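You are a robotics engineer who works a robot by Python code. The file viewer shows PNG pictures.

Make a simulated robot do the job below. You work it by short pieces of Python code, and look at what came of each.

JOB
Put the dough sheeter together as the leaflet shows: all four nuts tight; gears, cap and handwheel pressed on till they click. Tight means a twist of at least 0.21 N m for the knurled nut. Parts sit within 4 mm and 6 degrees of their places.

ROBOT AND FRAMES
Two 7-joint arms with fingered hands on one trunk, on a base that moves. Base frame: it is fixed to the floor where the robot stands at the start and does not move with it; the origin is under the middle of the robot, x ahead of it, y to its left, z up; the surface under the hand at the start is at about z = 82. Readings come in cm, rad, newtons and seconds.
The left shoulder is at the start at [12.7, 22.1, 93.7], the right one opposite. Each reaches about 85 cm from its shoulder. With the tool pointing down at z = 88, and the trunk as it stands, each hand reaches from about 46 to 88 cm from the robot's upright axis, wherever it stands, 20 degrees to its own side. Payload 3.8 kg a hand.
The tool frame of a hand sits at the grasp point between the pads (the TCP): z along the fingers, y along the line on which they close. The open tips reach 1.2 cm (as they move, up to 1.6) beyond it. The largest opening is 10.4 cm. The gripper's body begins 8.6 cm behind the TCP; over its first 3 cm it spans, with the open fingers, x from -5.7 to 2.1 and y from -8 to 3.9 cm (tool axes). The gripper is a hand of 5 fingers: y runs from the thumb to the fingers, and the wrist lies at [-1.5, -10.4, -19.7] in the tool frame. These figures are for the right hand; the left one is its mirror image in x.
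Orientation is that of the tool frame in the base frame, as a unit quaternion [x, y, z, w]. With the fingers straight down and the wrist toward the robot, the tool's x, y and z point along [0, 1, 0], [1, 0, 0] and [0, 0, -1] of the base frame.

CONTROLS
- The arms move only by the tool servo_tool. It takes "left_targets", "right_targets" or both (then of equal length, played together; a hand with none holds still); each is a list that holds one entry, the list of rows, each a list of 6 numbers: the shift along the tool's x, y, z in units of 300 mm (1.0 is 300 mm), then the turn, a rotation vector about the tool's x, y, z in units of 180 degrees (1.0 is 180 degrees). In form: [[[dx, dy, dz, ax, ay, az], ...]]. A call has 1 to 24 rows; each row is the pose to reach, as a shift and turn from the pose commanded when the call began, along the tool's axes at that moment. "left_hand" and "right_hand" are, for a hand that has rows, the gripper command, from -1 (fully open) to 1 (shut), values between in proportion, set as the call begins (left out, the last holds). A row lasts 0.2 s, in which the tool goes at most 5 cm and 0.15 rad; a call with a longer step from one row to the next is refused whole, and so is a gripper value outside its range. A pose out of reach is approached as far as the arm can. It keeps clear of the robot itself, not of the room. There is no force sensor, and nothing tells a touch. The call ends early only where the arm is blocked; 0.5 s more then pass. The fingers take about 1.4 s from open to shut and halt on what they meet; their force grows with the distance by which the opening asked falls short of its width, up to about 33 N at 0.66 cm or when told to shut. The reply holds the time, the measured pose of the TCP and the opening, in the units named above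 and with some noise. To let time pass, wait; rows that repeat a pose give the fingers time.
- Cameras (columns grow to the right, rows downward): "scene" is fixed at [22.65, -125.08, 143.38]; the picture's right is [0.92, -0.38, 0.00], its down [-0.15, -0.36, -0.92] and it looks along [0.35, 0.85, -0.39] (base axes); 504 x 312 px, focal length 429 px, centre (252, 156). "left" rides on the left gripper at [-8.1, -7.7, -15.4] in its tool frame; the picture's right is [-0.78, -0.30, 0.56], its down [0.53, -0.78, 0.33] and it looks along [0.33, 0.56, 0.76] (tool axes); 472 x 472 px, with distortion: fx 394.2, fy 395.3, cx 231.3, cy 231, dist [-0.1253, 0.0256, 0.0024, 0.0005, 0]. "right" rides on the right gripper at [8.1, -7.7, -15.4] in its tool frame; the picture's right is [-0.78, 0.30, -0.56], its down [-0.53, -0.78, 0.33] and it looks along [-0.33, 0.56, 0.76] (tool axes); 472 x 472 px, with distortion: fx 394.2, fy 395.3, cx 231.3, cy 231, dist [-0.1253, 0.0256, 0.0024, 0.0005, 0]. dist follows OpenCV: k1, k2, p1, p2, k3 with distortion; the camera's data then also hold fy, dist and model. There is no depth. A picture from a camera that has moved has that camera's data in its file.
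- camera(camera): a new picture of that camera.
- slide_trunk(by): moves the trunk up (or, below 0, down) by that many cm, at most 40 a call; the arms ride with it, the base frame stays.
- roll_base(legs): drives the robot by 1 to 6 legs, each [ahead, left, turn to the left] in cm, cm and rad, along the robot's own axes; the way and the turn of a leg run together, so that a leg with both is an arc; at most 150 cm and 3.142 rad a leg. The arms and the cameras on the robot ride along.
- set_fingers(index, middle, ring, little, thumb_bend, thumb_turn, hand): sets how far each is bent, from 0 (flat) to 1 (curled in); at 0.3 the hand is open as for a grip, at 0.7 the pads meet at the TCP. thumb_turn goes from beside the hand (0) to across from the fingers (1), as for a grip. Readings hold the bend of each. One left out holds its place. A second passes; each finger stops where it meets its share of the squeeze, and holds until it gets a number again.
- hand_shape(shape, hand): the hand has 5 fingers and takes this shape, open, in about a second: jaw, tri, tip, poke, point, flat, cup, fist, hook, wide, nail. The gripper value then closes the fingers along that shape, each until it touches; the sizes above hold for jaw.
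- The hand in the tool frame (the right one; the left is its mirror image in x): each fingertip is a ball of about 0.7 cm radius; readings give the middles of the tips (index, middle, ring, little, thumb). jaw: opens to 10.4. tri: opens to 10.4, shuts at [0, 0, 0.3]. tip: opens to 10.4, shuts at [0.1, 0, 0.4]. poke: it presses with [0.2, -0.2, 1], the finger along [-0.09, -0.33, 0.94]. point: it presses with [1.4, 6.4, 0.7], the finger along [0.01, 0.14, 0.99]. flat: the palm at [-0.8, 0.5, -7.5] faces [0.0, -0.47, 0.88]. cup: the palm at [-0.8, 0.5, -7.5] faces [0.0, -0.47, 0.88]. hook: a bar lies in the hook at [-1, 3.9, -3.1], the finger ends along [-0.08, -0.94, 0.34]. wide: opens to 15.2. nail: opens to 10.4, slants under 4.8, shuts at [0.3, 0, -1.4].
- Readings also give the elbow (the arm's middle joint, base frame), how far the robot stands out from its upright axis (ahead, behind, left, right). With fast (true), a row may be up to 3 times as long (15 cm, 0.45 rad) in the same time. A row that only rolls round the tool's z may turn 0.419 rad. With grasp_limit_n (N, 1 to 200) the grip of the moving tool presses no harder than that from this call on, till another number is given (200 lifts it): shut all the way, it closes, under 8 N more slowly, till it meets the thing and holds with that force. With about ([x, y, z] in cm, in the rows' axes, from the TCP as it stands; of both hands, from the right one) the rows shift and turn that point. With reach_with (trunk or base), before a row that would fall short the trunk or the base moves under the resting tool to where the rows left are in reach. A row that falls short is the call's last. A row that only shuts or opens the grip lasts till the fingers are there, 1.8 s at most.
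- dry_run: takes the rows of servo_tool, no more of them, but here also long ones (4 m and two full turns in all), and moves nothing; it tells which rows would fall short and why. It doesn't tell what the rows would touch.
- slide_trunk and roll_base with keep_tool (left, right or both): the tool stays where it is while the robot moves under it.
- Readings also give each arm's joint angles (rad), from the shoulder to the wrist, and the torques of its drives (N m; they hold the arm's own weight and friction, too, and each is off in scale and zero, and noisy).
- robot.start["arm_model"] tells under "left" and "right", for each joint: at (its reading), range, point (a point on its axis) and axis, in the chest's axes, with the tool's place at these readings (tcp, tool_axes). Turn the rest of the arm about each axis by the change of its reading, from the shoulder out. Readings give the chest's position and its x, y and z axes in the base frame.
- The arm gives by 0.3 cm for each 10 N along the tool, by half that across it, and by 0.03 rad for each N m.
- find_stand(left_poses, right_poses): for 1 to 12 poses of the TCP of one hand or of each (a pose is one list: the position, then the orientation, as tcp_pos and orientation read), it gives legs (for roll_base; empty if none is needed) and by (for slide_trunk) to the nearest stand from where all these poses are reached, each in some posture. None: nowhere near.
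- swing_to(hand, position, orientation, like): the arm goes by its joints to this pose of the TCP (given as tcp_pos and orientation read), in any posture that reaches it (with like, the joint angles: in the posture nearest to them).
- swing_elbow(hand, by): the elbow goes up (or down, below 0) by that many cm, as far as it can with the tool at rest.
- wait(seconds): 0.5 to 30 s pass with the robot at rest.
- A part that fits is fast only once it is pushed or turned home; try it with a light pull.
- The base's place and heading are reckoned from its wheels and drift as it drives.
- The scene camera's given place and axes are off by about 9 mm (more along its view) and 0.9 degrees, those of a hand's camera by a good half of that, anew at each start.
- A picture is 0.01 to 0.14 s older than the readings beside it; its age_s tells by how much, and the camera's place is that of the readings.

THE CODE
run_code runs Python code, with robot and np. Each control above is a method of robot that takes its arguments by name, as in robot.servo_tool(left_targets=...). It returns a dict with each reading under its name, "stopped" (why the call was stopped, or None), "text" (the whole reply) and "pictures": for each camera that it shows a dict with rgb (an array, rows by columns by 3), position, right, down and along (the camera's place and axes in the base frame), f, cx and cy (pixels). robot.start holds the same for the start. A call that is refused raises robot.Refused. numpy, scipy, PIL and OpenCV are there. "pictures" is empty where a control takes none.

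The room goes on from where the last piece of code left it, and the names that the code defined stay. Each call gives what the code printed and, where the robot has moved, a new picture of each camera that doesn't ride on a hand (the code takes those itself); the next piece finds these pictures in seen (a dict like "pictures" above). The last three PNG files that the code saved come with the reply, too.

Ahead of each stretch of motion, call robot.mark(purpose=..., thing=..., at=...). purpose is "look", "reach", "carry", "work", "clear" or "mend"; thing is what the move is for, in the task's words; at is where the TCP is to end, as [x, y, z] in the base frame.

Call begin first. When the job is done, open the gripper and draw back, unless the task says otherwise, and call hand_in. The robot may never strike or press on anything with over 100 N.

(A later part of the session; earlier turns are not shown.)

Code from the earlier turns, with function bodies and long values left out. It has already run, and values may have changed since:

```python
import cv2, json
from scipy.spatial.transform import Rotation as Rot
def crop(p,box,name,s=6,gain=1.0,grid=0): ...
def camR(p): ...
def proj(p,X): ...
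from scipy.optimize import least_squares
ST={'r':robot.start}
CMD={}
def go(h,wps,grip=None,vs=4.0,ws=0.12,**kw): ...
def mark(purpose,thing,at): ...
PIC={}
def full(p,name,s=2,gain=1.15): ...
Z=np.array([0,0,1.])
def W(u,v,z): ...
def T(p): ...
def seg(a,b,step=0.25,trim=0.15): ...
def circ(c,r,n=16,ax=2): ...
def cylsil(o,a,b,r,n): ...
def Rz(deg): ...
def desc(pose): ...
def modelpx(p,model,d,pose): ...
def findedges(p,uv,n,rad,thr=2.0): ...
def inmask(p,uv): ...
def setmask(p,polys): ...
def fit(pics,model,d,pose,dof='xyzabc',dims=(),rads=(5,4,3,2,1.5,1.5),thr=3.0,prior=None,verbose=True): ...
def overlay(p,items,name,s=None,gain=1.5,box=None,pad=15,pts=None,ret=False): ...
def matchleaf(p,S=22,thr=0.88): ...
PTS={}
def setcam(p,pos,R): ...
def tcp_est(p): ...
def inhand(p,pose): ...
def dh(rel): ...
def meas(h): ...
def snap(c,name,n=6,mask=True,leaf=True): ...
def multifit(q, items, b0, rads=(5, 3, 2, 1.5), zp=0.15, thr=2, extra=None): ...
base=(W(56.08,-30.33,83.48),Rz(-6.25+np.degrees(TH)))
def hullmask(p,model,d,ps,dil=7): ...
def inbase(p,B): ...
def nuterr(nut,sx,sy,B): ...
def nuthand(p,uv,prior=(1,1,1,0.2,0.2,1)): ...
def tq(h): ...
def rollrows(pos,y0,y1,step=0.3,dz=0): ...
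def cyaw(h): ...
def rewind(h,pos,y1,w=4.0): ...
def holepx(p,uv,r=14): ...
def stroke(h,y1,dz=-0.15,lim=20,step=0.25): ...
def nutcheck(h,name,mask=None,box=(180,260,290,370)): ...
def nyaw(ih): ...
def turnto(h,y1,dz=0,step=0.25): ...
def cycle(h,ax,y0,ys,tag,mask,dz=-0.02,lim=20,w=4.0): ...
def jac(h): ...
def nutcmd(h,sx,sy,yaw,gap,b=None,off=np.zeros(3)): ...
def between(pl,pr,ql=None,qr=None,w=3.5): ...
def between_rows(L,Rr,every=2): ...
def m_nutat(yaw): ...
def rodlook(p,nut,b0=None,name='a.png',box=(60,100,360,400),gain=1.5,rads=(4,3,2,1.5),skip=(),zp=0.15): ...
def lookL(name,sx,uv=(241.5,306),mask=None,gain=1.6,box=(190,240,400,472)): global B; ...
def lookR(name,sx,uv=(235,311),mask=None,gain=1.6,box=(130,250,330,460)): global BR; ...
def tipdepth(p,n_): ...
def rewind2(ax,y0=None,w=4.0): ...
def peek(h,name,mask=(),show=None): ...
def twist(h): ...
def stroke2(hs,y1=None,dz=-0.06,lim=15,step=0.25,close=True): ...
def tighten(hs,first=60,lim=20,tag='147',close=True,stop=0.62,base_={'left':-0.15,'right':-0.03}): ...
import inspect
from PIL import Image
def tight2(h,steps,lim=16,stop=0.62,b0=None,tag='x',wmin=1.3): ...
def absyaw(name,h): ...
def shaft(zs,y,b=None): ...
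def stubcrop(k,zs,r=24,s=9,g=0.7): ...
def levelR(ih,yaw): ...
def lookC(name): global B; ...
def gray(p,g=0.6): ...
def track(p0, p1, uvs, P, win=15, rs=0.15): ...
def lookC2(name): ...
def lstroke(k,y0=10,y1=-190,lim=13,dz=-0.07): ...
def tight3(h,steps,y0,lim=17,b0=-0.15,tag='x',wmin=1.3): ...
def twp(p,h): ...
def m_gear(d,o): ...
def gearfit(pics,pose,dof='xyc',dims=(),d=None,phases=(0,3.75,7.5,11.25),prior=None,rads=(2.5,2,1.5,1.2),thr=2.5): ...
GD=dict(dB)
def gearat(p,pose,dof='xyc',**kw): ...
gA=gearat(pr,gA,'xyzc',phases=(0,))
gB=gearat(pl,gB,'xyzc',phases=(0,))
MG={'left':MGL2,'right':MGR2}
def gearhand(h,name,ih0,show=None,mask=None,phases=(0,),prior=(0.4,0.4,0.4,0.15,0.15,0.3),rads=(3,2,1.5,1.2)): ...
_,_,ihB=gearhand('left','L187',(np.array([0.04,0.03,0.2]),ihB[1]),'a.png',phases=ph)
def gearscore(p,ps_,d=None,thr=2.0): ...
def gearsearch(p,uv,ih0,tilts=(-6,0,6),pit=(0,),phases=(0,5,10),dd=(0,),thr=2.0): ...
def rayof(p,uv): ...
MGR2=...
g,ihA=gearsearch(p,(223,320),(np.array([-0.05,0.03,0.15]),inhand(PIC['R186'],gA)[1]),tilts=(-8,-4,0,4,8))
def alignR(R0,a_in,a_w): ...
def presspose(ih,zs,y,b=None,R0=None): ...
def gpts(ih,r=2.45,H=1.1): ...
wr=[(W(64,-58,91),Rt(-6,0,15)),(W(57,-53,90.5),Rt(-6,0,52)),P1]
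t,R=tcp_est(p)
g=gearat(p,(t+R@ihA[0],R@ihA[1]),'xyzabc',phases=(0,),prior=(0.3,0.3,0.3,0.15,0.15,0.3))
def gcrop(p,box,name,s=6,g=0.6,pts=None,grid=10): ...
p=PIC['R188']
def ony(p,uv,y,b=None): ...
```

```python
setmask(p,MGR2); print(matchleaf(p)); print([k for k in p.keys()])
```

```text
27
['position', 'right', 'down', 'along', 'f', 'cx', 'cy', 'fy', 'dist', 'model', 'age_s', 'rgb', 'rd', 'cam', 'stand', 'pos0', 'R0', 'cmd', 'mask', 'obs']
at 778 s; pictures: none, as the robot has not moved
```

```python
def leafpnp(p,ps=0.3,rs=0.3):
    ks=[k for k in p['obs'] if k in PTS]; X=np.array([PTS[k] for k in ks]); uv=np.array([p['obs'][k] for k in ks]); c0=np.array(p['position'],float); R0=camR(p); q=dict(p)
    def f(x):
        setcam(q,c0+x[:3],Rot.from_rotvec(x[3:]).as_matrix()@R0); return np.r_[(proj(q,X)-uv).ravel(),0.3*x[:3]/ps,0.3*np.degrees(x[3:])/rs]
    s=least_squares(f,np.zeros(6),loss='soft_l1',f_scale=0.4); r=f(s.x); print('n',len(ks),'shift',T(s.x[:3]).round(2),'rot',T(np.degrees(s.x[3:])).round(2),'med %.2f'%np.median(np.abs(r[:-6])),'before %.2f'%np.median(np.abs(proj(p,X)-uv))); return q
q=leafpnp(p)
for nm,uv in [('shim back top',(153,250.3)),('shim fr top',(89.3,387.5)),('dark fr bot',(169,424.7)),('brass back top',(81,193)),('low shoulder',(145.7,323.1)),('up shoulder',(76,277))]:
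    print(nm,ony(q,uv,-10.6).round(2))
def m_end(d,o):
    L=d['L']/2; y=-10.6; E=[]; vis=[]
    def add(e,v=True): E.append(e); vis.append(np.ones(len(e),bool)&v)
    for z in (d['z1'],d['z2']):
        add(seg((-L,y,z),(-1.1,y,z),9)); add(seg((1.1,y,z),(L,y,z),9))
    add(seg((-L,y,d['z3']),(-1.2,y,d['z3']),8)); add(seg((1.2,y,d['z3']),(L,y,d['z3']),8)); add(seg((-1.5,y,d['z4']),(1.5,y,d['z4']),8))
    add(seg((-L,y,0),(-0.5,y,0),10))
    add(seg((-L,y,0),(-L,y,d['z1']),12)); add(seg((-L,y,d['z2']),(-L,y,d['z3']),12)); add(seg((L,y,2.0),(L,y,d['z4']),22))
    return np.vstack(E),np.concatenate(vis)
def m_stub(d,o):
    # frame: origin on the axis at the shoulder, y along the shaft (stub toward -y)
    c=circ((0,0,0),d['rs'],24,1); w=o.copy(); w[1]=0; w/=np.linalg.norm(w); v=(c[:,:3]@w)/d['rs']>-0.45
    s=cylsil(o,(0,-0.5,0),(0,-2.85,0),d['r'],10); e=circ((0,-3.0,0),d['r']-0.04,14,1); ve=((e[:,:3]@w)/d['r']<0.1)&d.get('end',True)
    return np.vstack([c,s,e]),np.r_[v,np.ones(len(s),bool),ve]
ED=dict(L=8.36,z1=4.8,z2=5.37,z3=9.47,z4=10.57); SDm=dict(rs=0.58,r=0.39)
def endmask(p,g):
    setmask(p,MGR2); p['mask']=p['mask']|hullmask(p,m_gear,GD,g,4)
for pp in (p,q):
    endmask(pp,g if pp is p else (lambda t:(t[0]+t[1]@inhand(p,g)[0],t[1]@inhand(p,g)[1]))(tcp_est(q)))
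    Be,de=fit([pp],m_end,ED,base,'xyzabc',(),rads=(7,5,3,2,1.5),thr=1.5,prior=(1,1,1,0.01,0.01,0.01))
    Be2,de2=fit([pp],m_end,ED,Be,'xyzabc',('z1','z2','z3','z4'),rads=(2,1.5),thr=1.5,prior=(1,1,1,0.002,0.002,0.002))
overlay(q,[(m_end,de2,Be2),(m_stub,SDm,(shaft(4.0,-10.64,Be2),Be2[1])),(m_stub,SDm,(shaft(8.7,-10.64,Be2),Be2[1]))],'a.png',gain=2.0,box=(0,170,230,450),s=4)
```

```text
n 27 shift [ 0.04 -0.03  0.14] rot [-0.21 -0.03 -0.03] med 0.03 before 0.46
shim back top [  3.99 -10.6    5.49]
shim fr top [ -4.22 -10.6    5.53]
dark fr bot [ -4.16 -10.6    0.16]
brass back top [  3.99 -10.6   10.77]
low shoulder [  0.05 -10.6    4.01]
up shoulder [  0.05 -10.6    8.73]
uvz [ 55.96 -30.2   83.56] yaw -6.16 zaxis [-0.001 -0.002  1.   ] {} n 112 med 0.14 sd [0.044 0.029 0.061 0.005 0.001 0.004]
uvz [ 55.96 -30.2   83.54] yaw -6.17 zaxis [-0.    -0.002  1.   ] {'z1': 4.837, 'z2': 5.375, 'z3': 9.481, 'z4': 10.629} n 112 med 0.06 sd [0.029 0.034 0.04  0.003 0.001 0.002 0.031 0.032 0.035 0.037]
uvz [ 56.02 -30.29  83.61] yaw -6.19 zaxis [-0.001  0.     1.   ] {} n 112 med 0.14 sd [0.043 0.029 0.06  0.005 0.001 0.004]
uvz [ 56.02 -30.29  83.59] yaw -6.20 zaxis [-0.001  0.001  1.   ] {'z1': 4.839, 'z2': 5.379, 'z3': 9.485, 'z4': 10.633} n 112 med 0.07 sd [0.029 0.035 0.04  0.003 0.001 0.002 0.032 0.032 0.036 0.037]
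at 778 s; pictures: a.png
```

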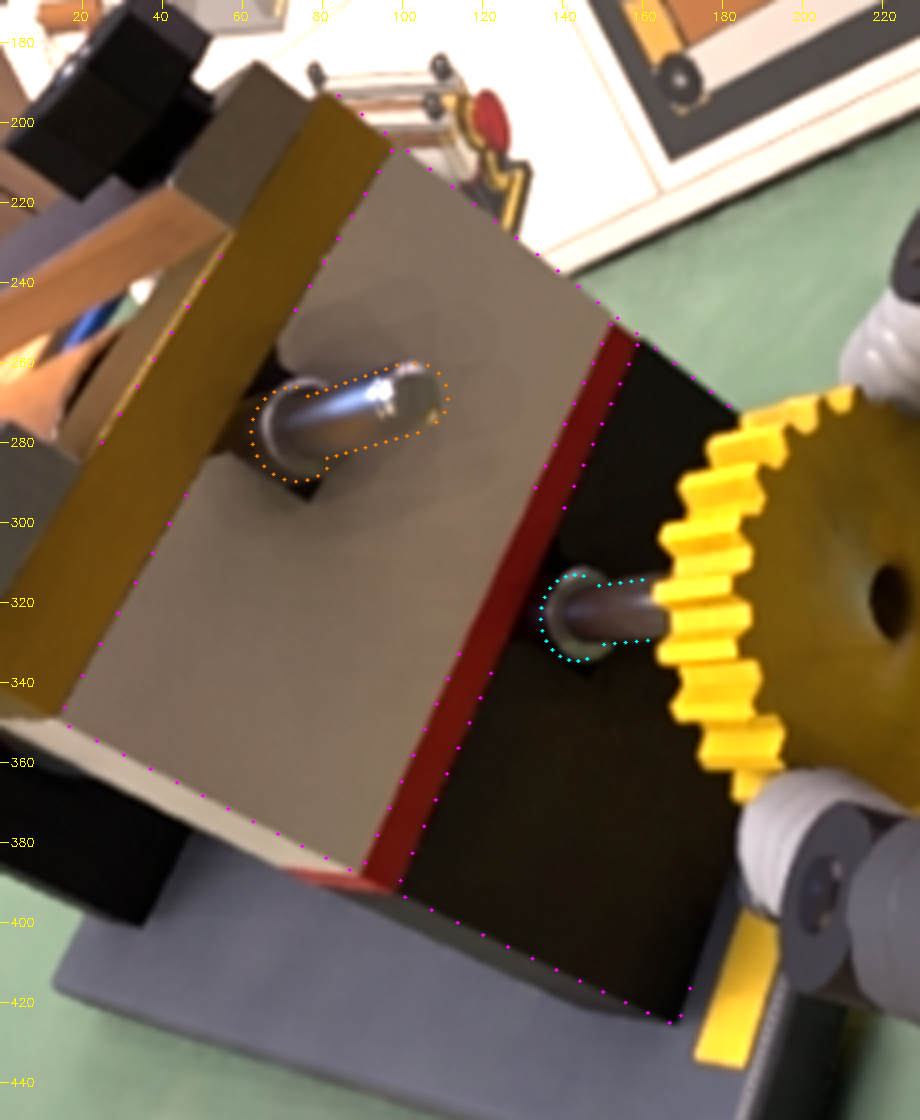

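```python
ED=dict(de2); Bq=Be2
def m_stub2(d,o):
    E,v=m_stub(d,o); E=E.copy(); E[-14:,1]+=3.0-d['l']; return E,v
res={}
for zs in (4.01,8.66):
    f=lambda x:(Bq[0]+Bq[1]@np.array([x[0],x[1],zs]),Bq[1]); dd=dict(rs=0.58,r=0.39,l=2.75,end=zs>5); x=np.array([0,-10.8,2.75,0.58,0.39])
    for rad in (2.5,2,1.5):
        D=lambda x:dict(dd,l=x[2],rs=x[3],r=x[4])
        uv,n,vis=modelpx(q,m_stub2,D(x),f(x)); off,ok,g_=findedges(q,uv,n,rad,1.2); ok&=vis&~inmask(q,uv); Q=(uv+off[:,None]*n)[ok]
        s=least_squares(lambda x:np.r_[((modelpx(q,m_stub2,D(x),f(x))[0][ok]-Q)*n[ok]).sum(1),0.3*(x[2]-2.8)/0.5,0.3*(x[3]-0.58)/0.02,0.3*(x[4]-0.39)/0.02],x,loss='cauchy',f_scale=0.4); x=s.x
    print(zs,x.round(3),ok.sum(),np.median(np.abs(s.fun)).round(2)); res[zs]=(m_stub2,D(x),f(x))
overlay(q,list(res.values()),'a.png',gain=2.2,box=(50,245,175,345),s=9)
setmask(q,MGR2); t,R=tcp_est(q); ih=inhand(p,g); gq=gearat(q,(t+R@ih[0],R@ih[1]),'xyzabc',phases=(0,),prior=(0.3,0.3,0.3,0.15,0.15,0.3),rads=(2,1.5,1.2),thr=1.5)
def gerr(gq,Bq,zs,x0=0,H=1.08):
    a=Bq[1].T@gq[1][:,2]; c=Bq[1].T@(gq[0]-Bq[0])-np.array([x0,0,zs]); print('outer',c.round(3),'inner',(c-a*H).round(3),'axis',a.round(3)); return c,a
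gerr(gq,Bq,4.01); print(dh(inhand(q,gq))); overlay(q,[(m_gear,GD,gq)],'b.png',gain=2.0,box=(150,240,280,390),s=6)
```

```text
4.01 [  0.043 -10.826   2.8     0.621   0.404] 24 0.13
8.66 [ -0.018 -10.981   2.638   0.558   0.312] 43 0.29
gear uvz [ 54.09 -46.78  87.39] yaw -5.58 zaxis [-0.098 -0.995 -0.011] {} score 52.1
outer [ -0.141 -16.604  -0.215] inner [ -0.152 -15.524  -0.202] axis [ 0.01  -1.    -0.012]
pos [-0.07 -0.24  0.4 ] x [-0.091  0.993  0.071] z [-0.24   0.047 -0.97 ]
at 778 s; pictures: a.png, b.png
```

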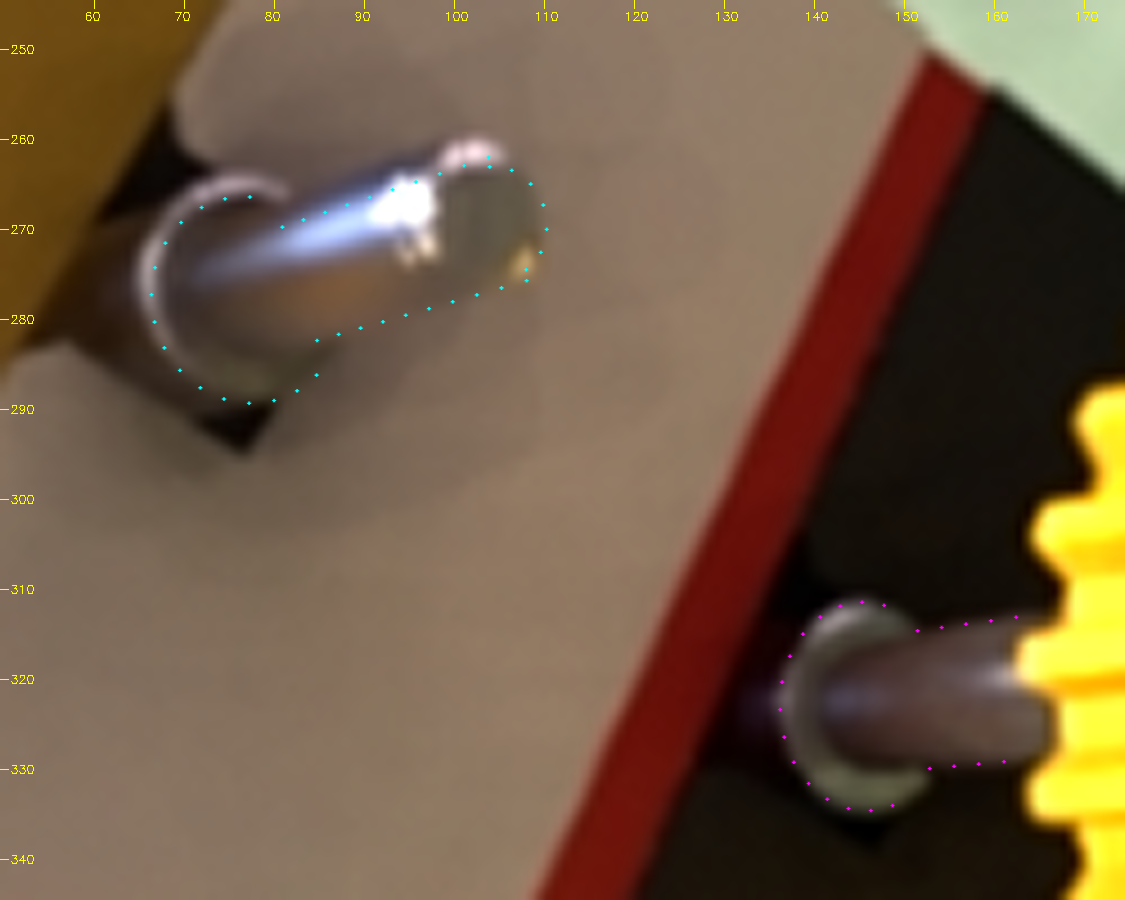

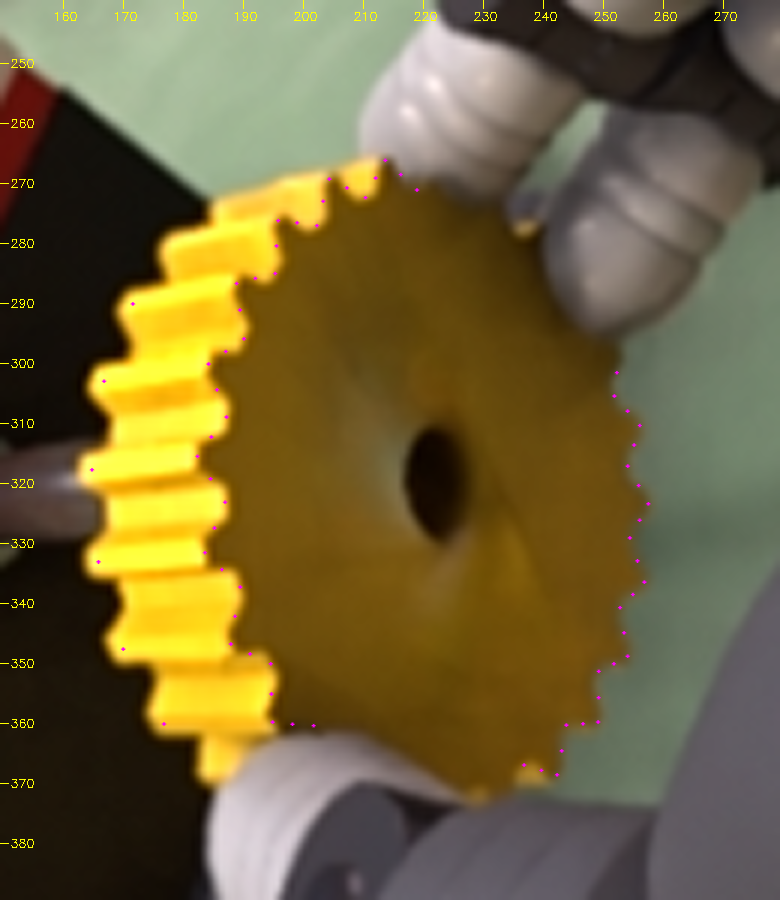

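```python
for nm,h,ih in (('R188','right',inhand(p,g)),('R187','right',ihA),('L187','left',ihB)):
    pp=PIC[nm]; setmask(pp,MG[h]); t,R=tcp_est(pp)
    ps_,dd=fit([pp],m_gear,dict(GD,H=1.2),(t+R@ih[0],R@ih[1]),'xyzabc',('H','Ri'),rads=(2,1.5,1.2,1.2),thr=2); print('   ',dh(inhand(pp,ps_)))
def m_gearb(d,o):
    E,v=m_gear(d,o-np.array([0,0,d['H']])); E=E.copy(); E[:,2]+=d['H']; return E,v
for nm,g0 in (('R170',gA),('R185',gA),('R186',gA),('L171',gB),('L182',gB),('L185',gB),('L186',gB)):
    pp=PIC[nm]; g1=gearat(pp,g0,'xyc',phases=(0,),rads=(4,3,2,1.5)); c=np.array(pp['position']); top=c+(g1[0]-c)*(c[2]-83.26)/(c[2]-g1[0][2]); k=(c[2]-83.26)/(c[2]-g1[0][2])
    print(nm,end=' '); ps_,dd=fit([pp],m_gearb,dict(GD,H=1.19,Ro=GD['Ro']*k,Ri=GD['Ri']*k),(top-Z*1.19,g1[1]),'xyc',('H','Ro','Ri'),rads=(2,1.5,1.2,1.2),thr=2)
```

```text
uvz [ 54.02 -46.71  87.3 ] yaw -5.48 zaxis [-0.097 -0.995 -0.016] {'H': 1.254, 'Ri': 2.2} n 68 med 0.12 sd [0.02  0.05  0.041 0.005 0.003 0.005 0.023 0.009]
    pos [-0.06 -0.25  0.39] x [-0.091  0.993  0.071] z [-0.241  0.048 -0.969]
uvz [ 67.75 -58.5   87.35] yaw -12.36 zaxis [ 0.01  -0.048  0.999] {'H': 1.211, 'Ri': 2.191} n 68 med 0.08 sd [0.029 0.033 0.046 0.004 0.005 0.003 0.021 0.009]
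    pos [-0.01 -0.3   0.24] x [-0.1    0.993  0.063] z [-0.223  0.039 -0.974]
uvz [91.18  4.38 87.56] yaw -0.31 zaxis [-0.007 -0.007  1.   ] {'H': 1.219, 'Ri': 2.196} n 55 med 0.09 sd [0.049 0.009 0.061 0.007 0.006 0.003 0.03  0.01 ]
    pos [-0.02 -0.14  0.19] x [0.781 0.618 0.09 ] z [ 0.1    0.02  -0.995]
gear uvz [ 69.34 -58.88  83.09] yaw -12.85 zaxis [0. 0. 1.] {} score 92.4
R170 uvz [ 69.3  -58.82  82.07] yaw -12.85 zaxis [0. 0. 1.] {'H': 1.122, 'Ro': 2.427, 'Ri': 2.197} n 103 med 0.08 sd [0.028 0.025 0.002 0.056 0.01  0.008]
gear uvz [ 69.33 -58.72  83.09] yaw -12.98 zaxis [0. 0. 1.] {} score 78.8
R185 uvz [ 69.28 -58.62  82.07] yaw -12.96 zaxis [0. 0. 1.] {'H': 1.175, 'Ro': 2.415, 'Ri': 2.177} n 97 med 0.08 sd [0.012 0.015 0.002 0.026 0.008 0.007]
gear uvz [ 69.29 -58.73  83.09] yaw -12.92 zaxis [0. 0. 1.] {} score 79.8
R186 uvz [ 69.21 -58.59  82.07] yaw -12.93 zaxis [0. 0. 1.] {'H': 1.177, 'Ro': 2.41, 'Ri': 2.175} n 100 med 0.09 sd [0.015 0.017 0.002 0.024 0.008 0.007]
gear uvz [92.88  4.21 83.05] yaw -1.87 zaxis [0. 0. 1.] {} score 55.0
L171 uvz [92.75  4.15 82.07] yaw -1.88 zaxis [0. 0. 1.] {'H': 1.154, 'Ro': 2.416, 'Ri': 2.175} n 63 med 0.05 sd [0.013 0.011 0.002 0.02  0.009 0.007]
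gear uvz [92.82  4.19 83.05] yaw -1.91 zaxis [0. 0. 1.] {} score 90.0
L182 uvz [92.72  4.2  82.07] yaw -1.92 zaxis [0. 0. 1.] {'H': 1.118, 'Ro': 2.427, 'Ri': 2.192} n 103 med 0.08 sd [0.03  0.007 0.002 0.039 0.01  0.009]
gear uvz [92.77  4.15 83.05] yaw -1.85 zaxis [0. 0. 1.] {} score 92.8
L185 uvz [92.67  4.15 82.07] yaw -1.85 zaxis [0. 0. 1.] {'H': 1.138, 'Ro': 2.419, 'Ri': 2.179} n 103 med 0.06 sd [0.021 0.005 0.002 0.032 0.007 0.006]
gear uvz [92.96  4.15 83.05] yaw -1.92 zaxis [0. 0. 1.] {} score 64.7
L186 uvz [92.81  4.15 82.07] yaw -1.89 zaxis [0. 0. 1.] {'H': 1.171, 'Ro': 2.424, 'Ri': 2.184} n 96 med 0.09 sd [0.023 0.006 0.002 0.028 0.008 0.007]
at 778 s; pictures: none, as the robot has not moved
```

```python
GD=dict(GD,Ro=2.415,Ri=2.18,H=1.2)
def lookG(name,zs,x0,ih0,n=8,show=True,items=None):
    global Bq
    p=snap('right',name,n=n,mask=False,leaf=False); setmask(p,MGR2); t,R=tcp_est(p)
    g,_=fit([p],m_gear,GD,(t+R@ih0[0],R@ih0[1]),'xyzabc',(),rads=(3,2,1.5,1.2),thr=1.5,prior=(0.3,0.3,0.3,0.15,0.15,0.3),verbose=False); ih=inhand(p,g); print(dh(ih),'score %.0f'%gearscore(p,g),'w',ST['r']['right_gripper_width'],'dev',(base[1].T@(meas('right')[0]-CMD['right'][0])).round(2))
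    endmask(p,g)
    for gg in GEARS: p['mask']=p['mask']|hullmask(p,m_gear,GD,gg,5)
    Bn,_=fit([p],m_end,ED,BE,'xyzabc',(),rads=(6,4,3,2,1.5),thr=1.5,prior=(1,1,1,0.002,0.002,0.002)); Bq=Bn
    c,a=gerr(g,Bn,zs,x0,1.2)
    if show:
        setmask(p,MGR2); overlay(p,[(m_gear,GD,g),(m_end,ED,Bn),(m_stub2,dict(rs=0.6,r=0.39,l=2.8,end=True),(Bn[0]+Bn[1]@np.array([x0,-10.82,zs]),Bn[1]))],'a.png',gain=2.0,box=(40,170,300,450),s=4)
    return p,g,ih,c,a
GEARS=[]; BE=(W(55.96,-30.2,83.54),Rz(0.08)@base[1])
p,g,ihA,c,a=lookG('R189',4.01,0.04,inhand(p,g),show=False)
def aim(p,g,c,a,y,level=True,dx=0,dz=0):
    # move the commanded pose so that the part's outer face centre is on the axis at y, its axis along the shaft
    pc,Rc=CMD['right']; t,R=tcp_est(p); dR=alignR(np.eye(3),g[1][:,2],-Bq[1][:,1]) if level else np.eye(3)
    tgt=g[0]+Bq[1]@(np.array([dx,y,dz])-c); return pc+(tgt+dR@(t-g[0])-t),dR@Rc
go('right',[aim(p,g,c,a,-13.64-1.2-0.35)+(0.7,)])
p,g,ihA,c,a=lookG('R190',4.01,0.04,ihA)
```

```text
pos [ 0.03 -0.32  0.22] x [-0.09   0.993  0.072] z [-0.242  0.049 -0.969] score 54 w 3.63 dev [-0.15  0.03  0.08]
uvz [ 55.97 -30.2   83.51] yaw -6.20 zaxis [-0.    -0.001  1.   ] {} n 112 med 0.07 sd [0.026 0.02  0.031 0.002 0.001 0.002]
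outer [ -0.267 -16.761  -0.089] inner [ -0.281 -15.561  -0.069] axis [ 0.012 -1.    -0.017]
right uvz [ 54.86 -45.72  87.43] d [-0.07  0.03 -0.24] drot [-0.1  0.1 -0.2] yaw -9.4 z [ 0.16  0.96 -0.24] w 3.63 q [ 0.71  1.08 -0.95  1.63  2.74 -0.63 -0.35] elb [ 10. -64. 101.] t 778.9
pos [ 0.04 -0.34  0.18] x [-0.091  0.993  0.071] z [-0.241  0.047 -0.969] score 51 w 3.63 dev [-0.07  0.02 -0.24]
uvz [ 56.04 -30.17  83.64] yaw -6.17 zaxis [-0.002  0.001  1.   ] {} n 108 med 0.09 sd [0.025 0.018 0.029 0.002 0.001 0.002]
outer [  0.104 -15.306  -0.197] inner [  0.111 -14.106  -0.196] axis [-0.006 -1.    -0.001]
at 779 s; pictures: scene, a.png
```

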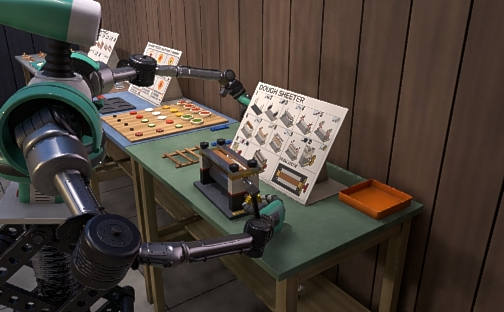

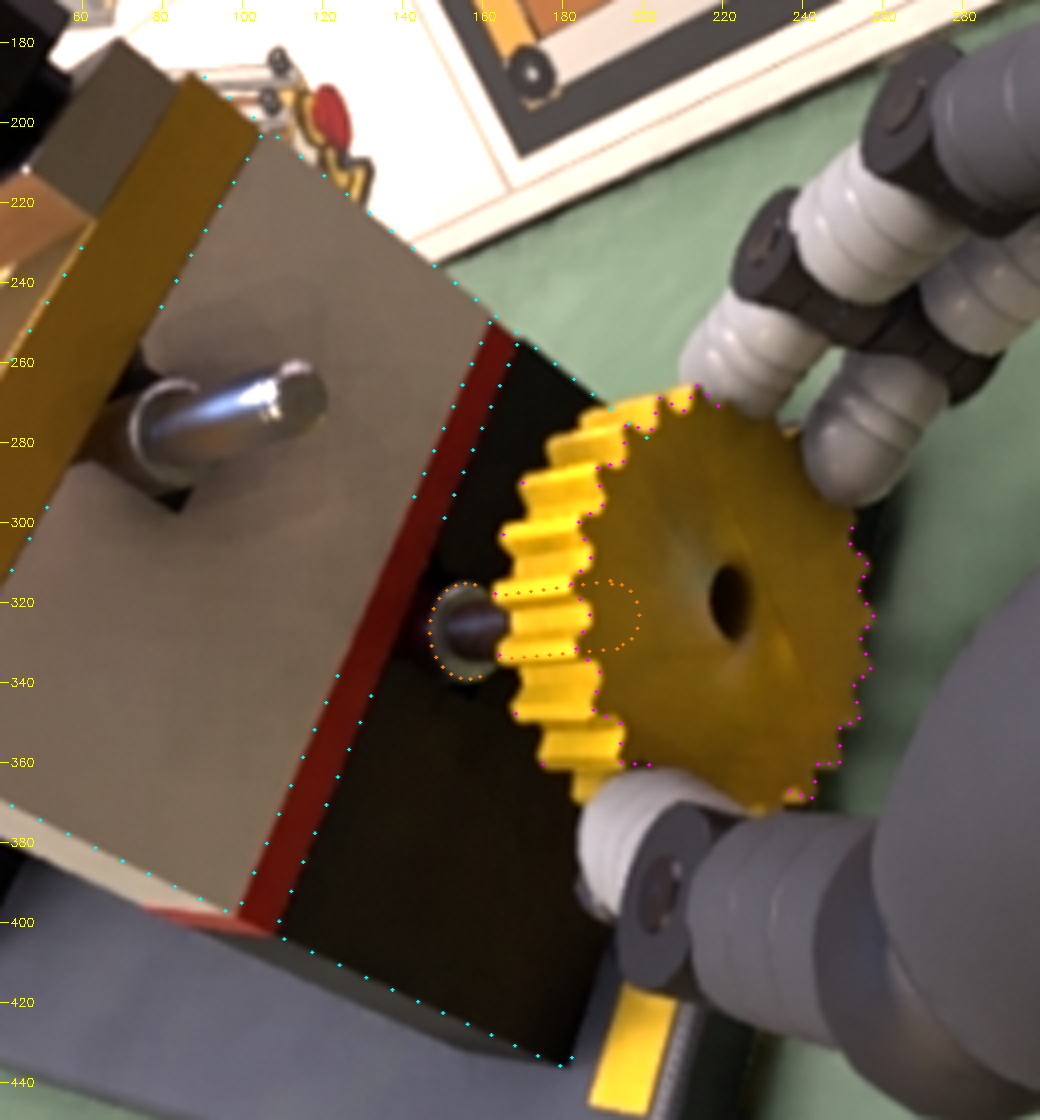

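```python
mark('work','gear (press on the lower shaft)',shaft(4.01,-12.3))
go('right',[aim(p,g,c,a,-13.64-1.2-0.15,level=False)+(0.5,)])
p,g,ihA,c,a=lookG('R191',4.01,0.04,ihA,show=False)
```

```text
right uvz [ 54.86 -45.31  87.84] d [ 0.    0.11 -0.03] drot [-0.1  0.1 -0.2] yaw -9.4 z [ 0.16  0.96 -0.24] w 3.63 q [ 0.71  1.08 -0.95  1.64  2.74 -0.62 -0.35] elb [ 10. -64. 101.] t 779.5
pos [ 0.04 -0.33  0.19] x [-0.091  0.993  0.069] z [-0.238  0.046 -0.97 ] score 51 w 3.63 dev [-0.01  0.11 -0.03]
uvz [ 56.01 -30.27  83.6 ] yaw -6.19 zaxis [-0.001  0.001  1.   ] {} n 109 med 0.08 sd [0.025 0.017 0.029 0.002 0.001 0.002]
outer [  0.151 -15.011   0.121] inner [  0.161 -13.811   0.116] axis [-0.008 -1.     0.004]
at 780 s; pictures: scene
```

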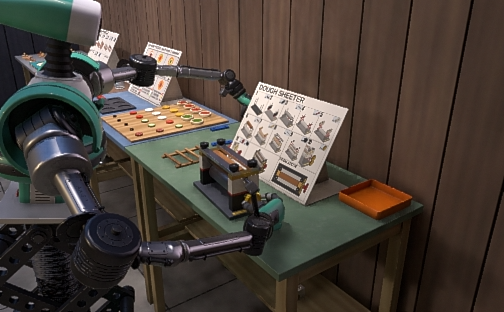

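```python
pc,Rc=CMD['right']; bxq,byq=Bq[1][:,0],Bq[1][:,1]
p1=pc-bxq*0.17-Z*0.08
go('right',[(p1,Rc,0.5),(p1+byq*0.5,Rc,0.25)])
p,g,ihA2,c,a=lookG('R192',4.01,0.04,ihA)
```

```text
right uvz [ 54.78 -44.82  87.57] d [ 0.04  0.09 -0.22] drot [-0.1  0.1 -0.3] yaw -9.4 z [ 0.16  0.96 -0.24] w 3.43 q [ 0.64  1.05 -0.87  1.66  2.66 -0.61 -0.3 ] elb [ 10. -63. 100.] t 780.5
pos [ 0.19 -0.43 -0.22] x [-0.074  0.993  0.088] z [-0.294  0.062 -0.954] score 22 w 3.43 dev [ 0.03  0.09 -0.22]
uvz [ 55.99 -30.14  83.54] yaw -6.19 zaxis [-0.003  0.     1.   ] {} n 107 med 0.09 sd [0.026 0.018 0.03  0.002 0.001 0.002]
outer [ -0.169 -14.761   0.148] inner [ -0.18  -13.563   0.216] axis [ 0.009 -0.998 -0.057]
at 781 s; pictures: scene, a.png
```

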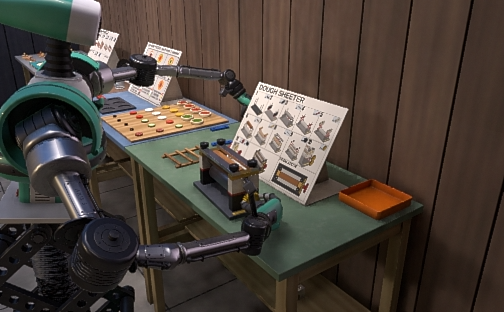

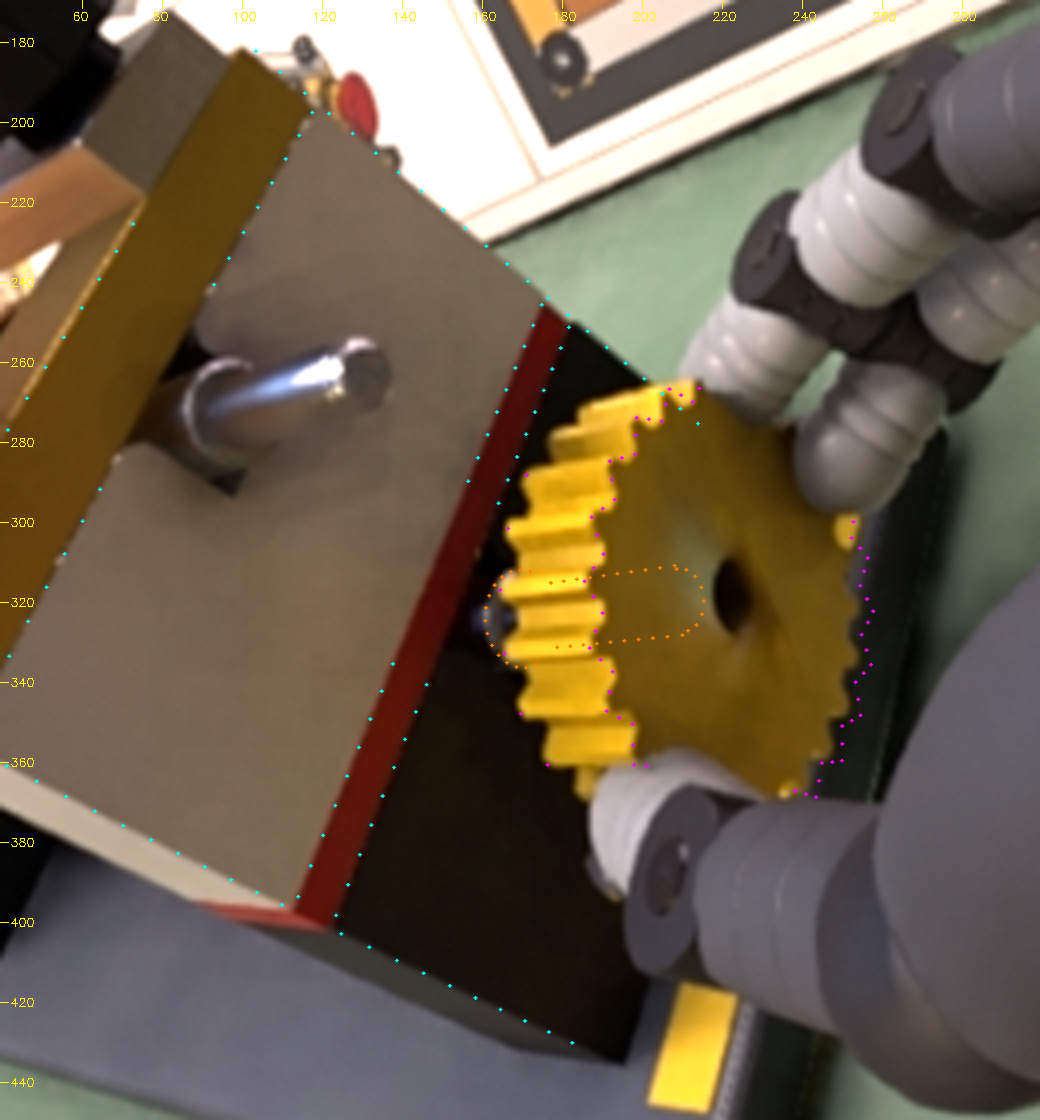

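```python
MGR3=[np.array([(472,140),(330,150),(260,165),(208,240),(212,262),(226,278),(236,280),(240,297),(256,300),(310,290),(268,345),(256,371),(232,368),(208,354),(186,364),(168,405),(200,450),(472,472)])]
setmask(p,MGR3)
g,ih=gearsearch(p,(222.5,318.7),ihA,tilts=(-9,-6,-3,0),pit=(-3,0,3),phases=(0,),thr=1.2)
c,a=gerr(g,Bq,4.01,0.04,1.2); overlay(p,[(m_gear,dict(GD,hole=True),g)],'b.png',gain=2.5,box=(150,240,280,390),s=6)
print(ST['r']['right_fingertips'])
```

```text
score 46.3 uvz [ 54.46 -44.48  87.49] yaw -4.10 zaxis [-0.078 -0.994 -0.08 ] | pos [ 0.07 -0.28  0.17] x [-0.058  0.993  0.106] z [-0.316  0.082 -0.945]
outer [-1.0000e-03 -1.4419e+01 -6.0000e-02] inner [ -0.036 -13.223   0.037] axis [ 0.029 -0.996 -0.081]
[[0.91, 2.25, 0.41], [-0.92, 1.96, 0.3], [-2.54, -0.37, -6.56], [-3.7, -0.56, -7.01], [-0.06, -2.79, 0.26]]
at 781 s; pictures: b.png
```

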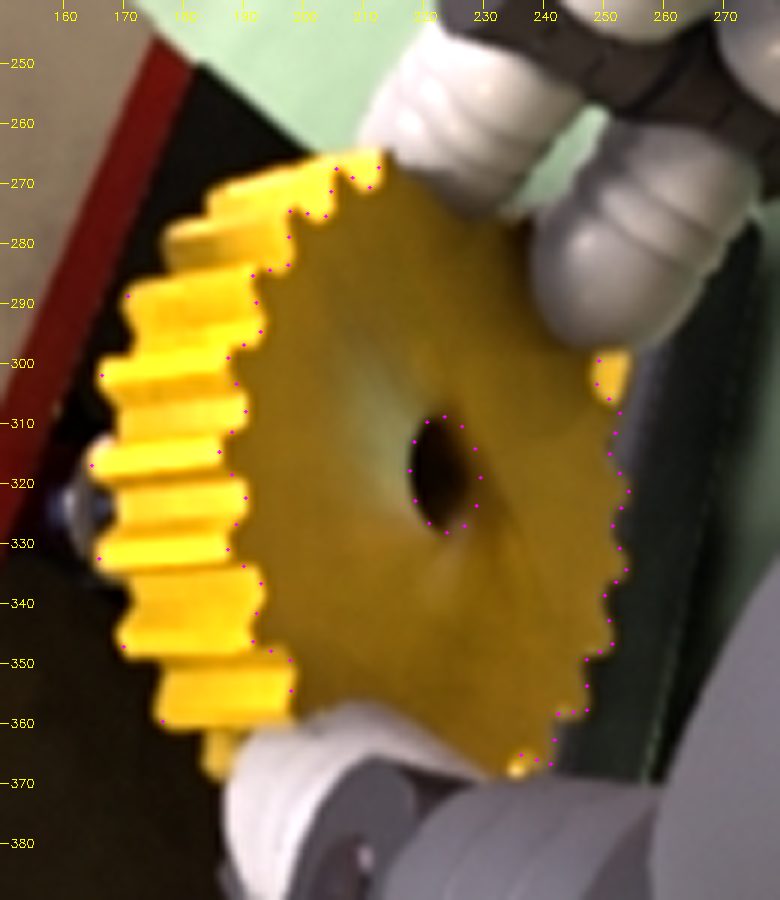

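```python
MGR2=MGR3; MG['right']=MGR3
pc,Rc=CMD['right']; t,R=tcp_est(p)
dR=Rot.from_rotvec(0.5*Rot.from_matrix(alignR(np.eye(3),g[1][:,2],-Bq[1][:,1])).as_rotvec()).as_matrix()
piv=g[0]-g[1][:,2]*1.0; p1=pc+(piv+dR@(t-piv)-t)
go('right',[(p1+byq*1.0,dR@Rc,0.34)])
def lookG2(name,zs,x0,ih0,uv=None,**kw):
    global Bq
    p=snap('right',name,n=8,mask=False,leaf=False); setmask(p,MGR2); t,R=tcp_est(p)
    g,ih=gearsearch(p,uv or np.array(proj(p,t+R@ih0[0])).ravel(),ih0,tilts=(-3,0,3,6),pit=(0,),phases=(0,),thr=1.2)
    print('w',ST['r']['right_gripper_width'],'dev',(base[1].T@(meas('right')[0]-CMD['right'][0])).round(2),ST['r']['right_fingertips'][:2],ST['r']['right_fingertips'][4])
    endmask(p,g)
    for gg in GEARS: p['mask']=p['mask']|hullmask(p,m_gear,GD,gg,5)
    Bq,_=fit([p],m_end,ED,BE,'xyzabc',(),rads=(6,4,3,2,1.5),thr=1.5,prior=(1,1,1,0.002,0.002,0.002))
    c,a=gerr(g,Bq,zs,x0,1.2); setmask(p,MGR2); overlay(p,[(m_gear,GD,g),(m_end,ED,Bq)],'a.png',gain=2.0,box=(60,170,320,450),s=4)
    return p,g,ih,c,a
p,g,ih,c,a=lookG2('R193',4.01,0.04,ih)
```

```text
right uvz [ 54.78 -43.73  87.62] d [-0.05  0.18 -0.22] drot [-0.1 -0.2 -0.1] yaw -10.0 z [ 0.17  0.94 -0.28] w 3.36 q [ 0.57  1.03 -0.78  1.71  2.51 -0.57 -0.2 ] elb [  9. -63.  99.] t 781.6
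score 46.1 uvz [ 54.71 -43.68  87.63] yaw -4.12 zaxis [-0.076 -0.995 -0.063] | pos [ 0.06 -0.28  0.19] x [-0.047  0.991  0.122] z [-0.339  0.099 -0.936]
w 3.36 dev [-0.07  0.18 -0.22] [[0.76, 2.21, 0.39], [-0.96, 1.98, 0.36]] [-0.06, -2.79, 0.26]
uvz [ 56.03 -30.34  84.57] yaw -7.49 zaxis [-0.023 -0.061  0.998] {} n 98 med 0.16 sd [0.046 0.026 0.058 0.004 0.002 0.003]
outer [  0.433 -13.175  -0.104] inner [  0.369 -11.976  -0.104] axis [ 0.053 -0.999 -0.   ]
at 782 s; pictures: scene, a.png
```

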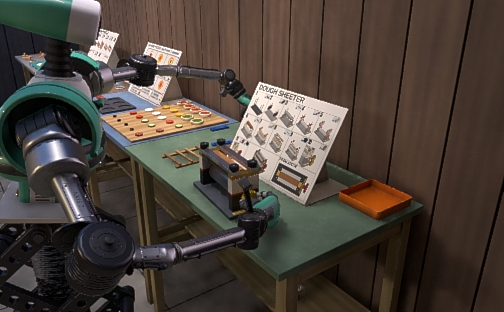

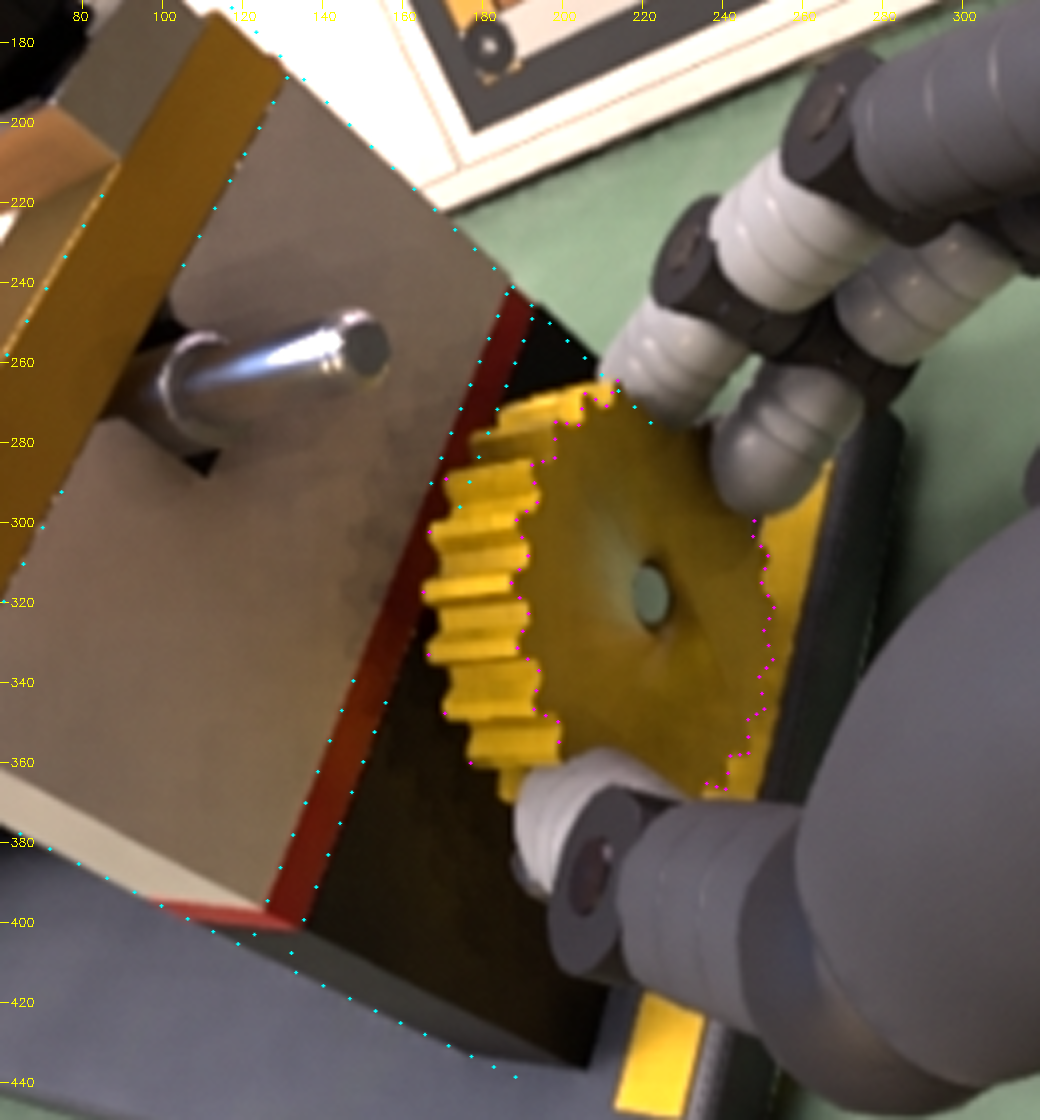

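```python
BE=(W(56.0,-30.22,83.57),Rz(0.07)@base[1])
def endfit(p):
    best=None
    for dx,dz in ((0,0),(0.15,0),(-0.15,0),(0,0.15),(0,-0.15),(0.15,0.15),(-0.15,-0.15)):
        b,_=fit([p],m_end,ED,(BE[0]+W(dx,0,dz),BE[1]),'xyzc',(),rads=(3,2,1.5),thr=1.5,prior=(0.5,0.3,0.3,0.002,0.002,0.002),verbose=False)
        uv,n,vis=modelpx(p,m_end,ED,b); off,ok,g_=findedges(p,uv,n,1.5,1.5); ok&=vis&~inmask(p,uv); sc=(np.exp(-off[ok]**2/0.15)*np.clip(g_[ok]/8,0,1)).sum()
        if best is None or sc>best[0]: best=(sc,b)
    b,_=fit([p],m_end,ED,best[1],'xyzabc',(),rads=(1.5,1.5),thr=1.5,prior=(1,1,1,0.002,0.002,0.002),verbose=False); print('end',desc(b),'score %.0f'%best[0]); return b
def lookG2(name,zs,x0,ih0,uv=None,tilts=(-3,0,3,6),n=6):
    global Bq
    p=snap('right',name,n=n,mask=False,leaf=False); setmask(p,MGR2); t,R=tcp_est(p)
    g,ih=gearsearch(p,uv or np.array(proj(p,t+R@ih0[0])).ravel(),ih0,tilts=tilts,pit=(0,),phases=(0,),thr=1.2)
    print('w',ST['r']['right_gripper_width'],'dev',(base[1].T@(meas('right')[0]-CMD['right'][0])).round(2),ST['r']['right_fingertips'][:2],ST['r']['right_fingertips'][4],'tq',tq('right'))
    endmask(p,g)
    for gg in GEARS: p['mask']=p['mask']|hullmask(p,m_gear,GD,gg,5)
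    Bq=endfit(p)
    c,a=gerr(g,Bq,zs,x0,1.2); setmask(p,MGR2); overlay(p,[(m_gear,GD,g),(m_end,ED,Bq)],'a.png',gain=2.0,box=(60,170,320,450),s=4)
    return p,g,ih,c,a
pc,Rc=CMD['right']; go('right',[(pc+byq*1.3,Rc,0.44)])
p,g,ih,c,a=lookG2('R194',4.01,0.04,ih)
```

```text
right uvz [ 54.91 -42.72  87.74] d [-0.06 -0.1  -0.09] drot [-0.2 -0.2 -0.1] yaw -10.1 z [ 0.17  0.94 -0.28] w 3.26 q [ 0.58  1.03 -0.8   1.74  2.48 -0.54 -0.18] elb [  9. -63.  99.] t 782.4
score 47.3 uvz [ 54.59 -42.36  87.7 ] yaw -4.94 zaxis [-0.088 -0.996 -0.027] | pos [ 0.08 -0.3   0.21] x [-0.059  0.992  0.11 ] z [-0.305  0.087 -0.948]
w 3.26 dev [-0.05 -0.11 -0.09] [[0.76, 2.21, 0.39], [-0.96, 1.98, 0.36]] [-0.05, -2.89, 0.3] tq [11.4   4.11  7.07  5.4   0.81 -0.11  0.  ]
end uvz [ 55.96 -30.25  83.65] yaw -6.20 zaxis [-0.003  0.     1.   ] score 59
outer [ -0.081 -12.192   0.032] inner [ -0.105 -10.993   0.065] axis [ 0.02  -0.999 -0.028]
at 782 s; pictures: scene, a.png
```

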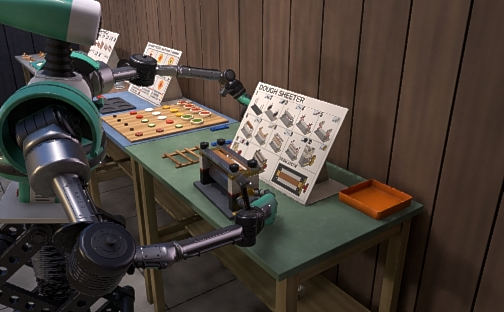

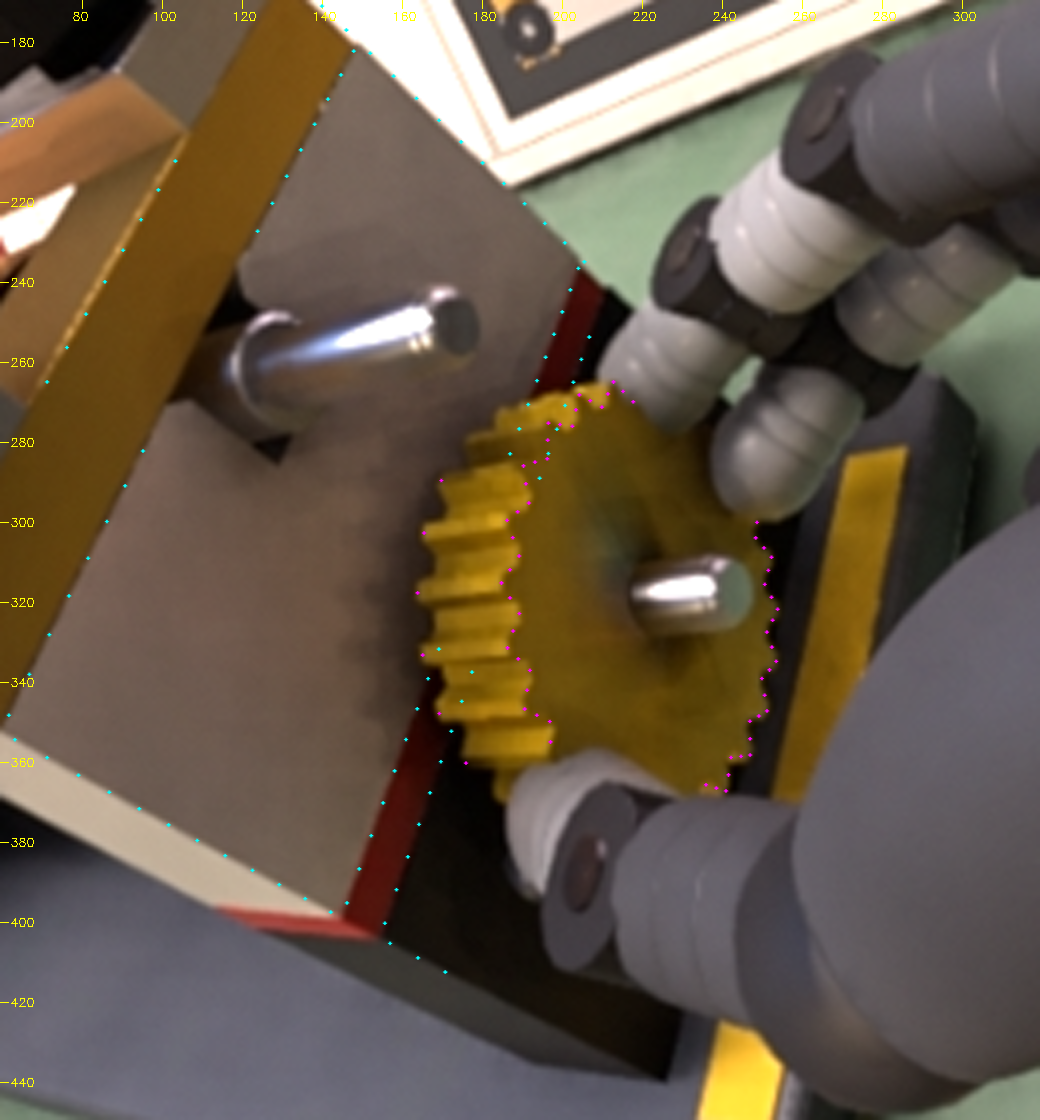

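```python
pc,Rc=CMD['right']; go('right',[(pc+byq*0.5,Rc,0.25)])
p,g,ih,c,a=lookG2('R195',4.01,0.04,ih)
```

```text
right uvz [ 54.92 -42.49  87.63] d [-0.1  -0.36 -0.2 ] drot [-0.1 -0.2 -0.3] yaw -10.3 z [ 0.17  0.94 -0.28] w 3.26 q [ 0.58  1.03 -0.8   1.74  2.48 -0.52 -0.17] elb [  9. -63.  99.] t 783.0
score 48.6 uvz [ 54.64 -42.25  87.67] yaw -5.88 zaxis [-0.103 -0.995 -0.003] | pos [ 0.08 -0.33  0.2 ] x [-0.06   0.993  0.099] z [-0.282  0.078 -0.956]
w 3.26 dev [-0.06 -0.37 -0.2 ] [[0.78, 2.16, 0.43], [-0.94, 1.95, 0.38]] [-0.05, -2.89, 0.3] tq [ 1.115e+01  2.150e+00  6.300e+00  7.330e+00  8.500e-01 -8.500e-01
  1.000e-02]
end uvz [ 55.98 -30.25  83.65] yaw -6.31 zaxis [-0.002  0.001  1.   ] score 54
outer [ -0.046 -12.076  -0.   ] inner [-5.5000e-02 -1.0876e+01  3.0000e-03] axis [ 0.007 -1.    -0.003]
at 783 s; pictures: scene, a.png
```

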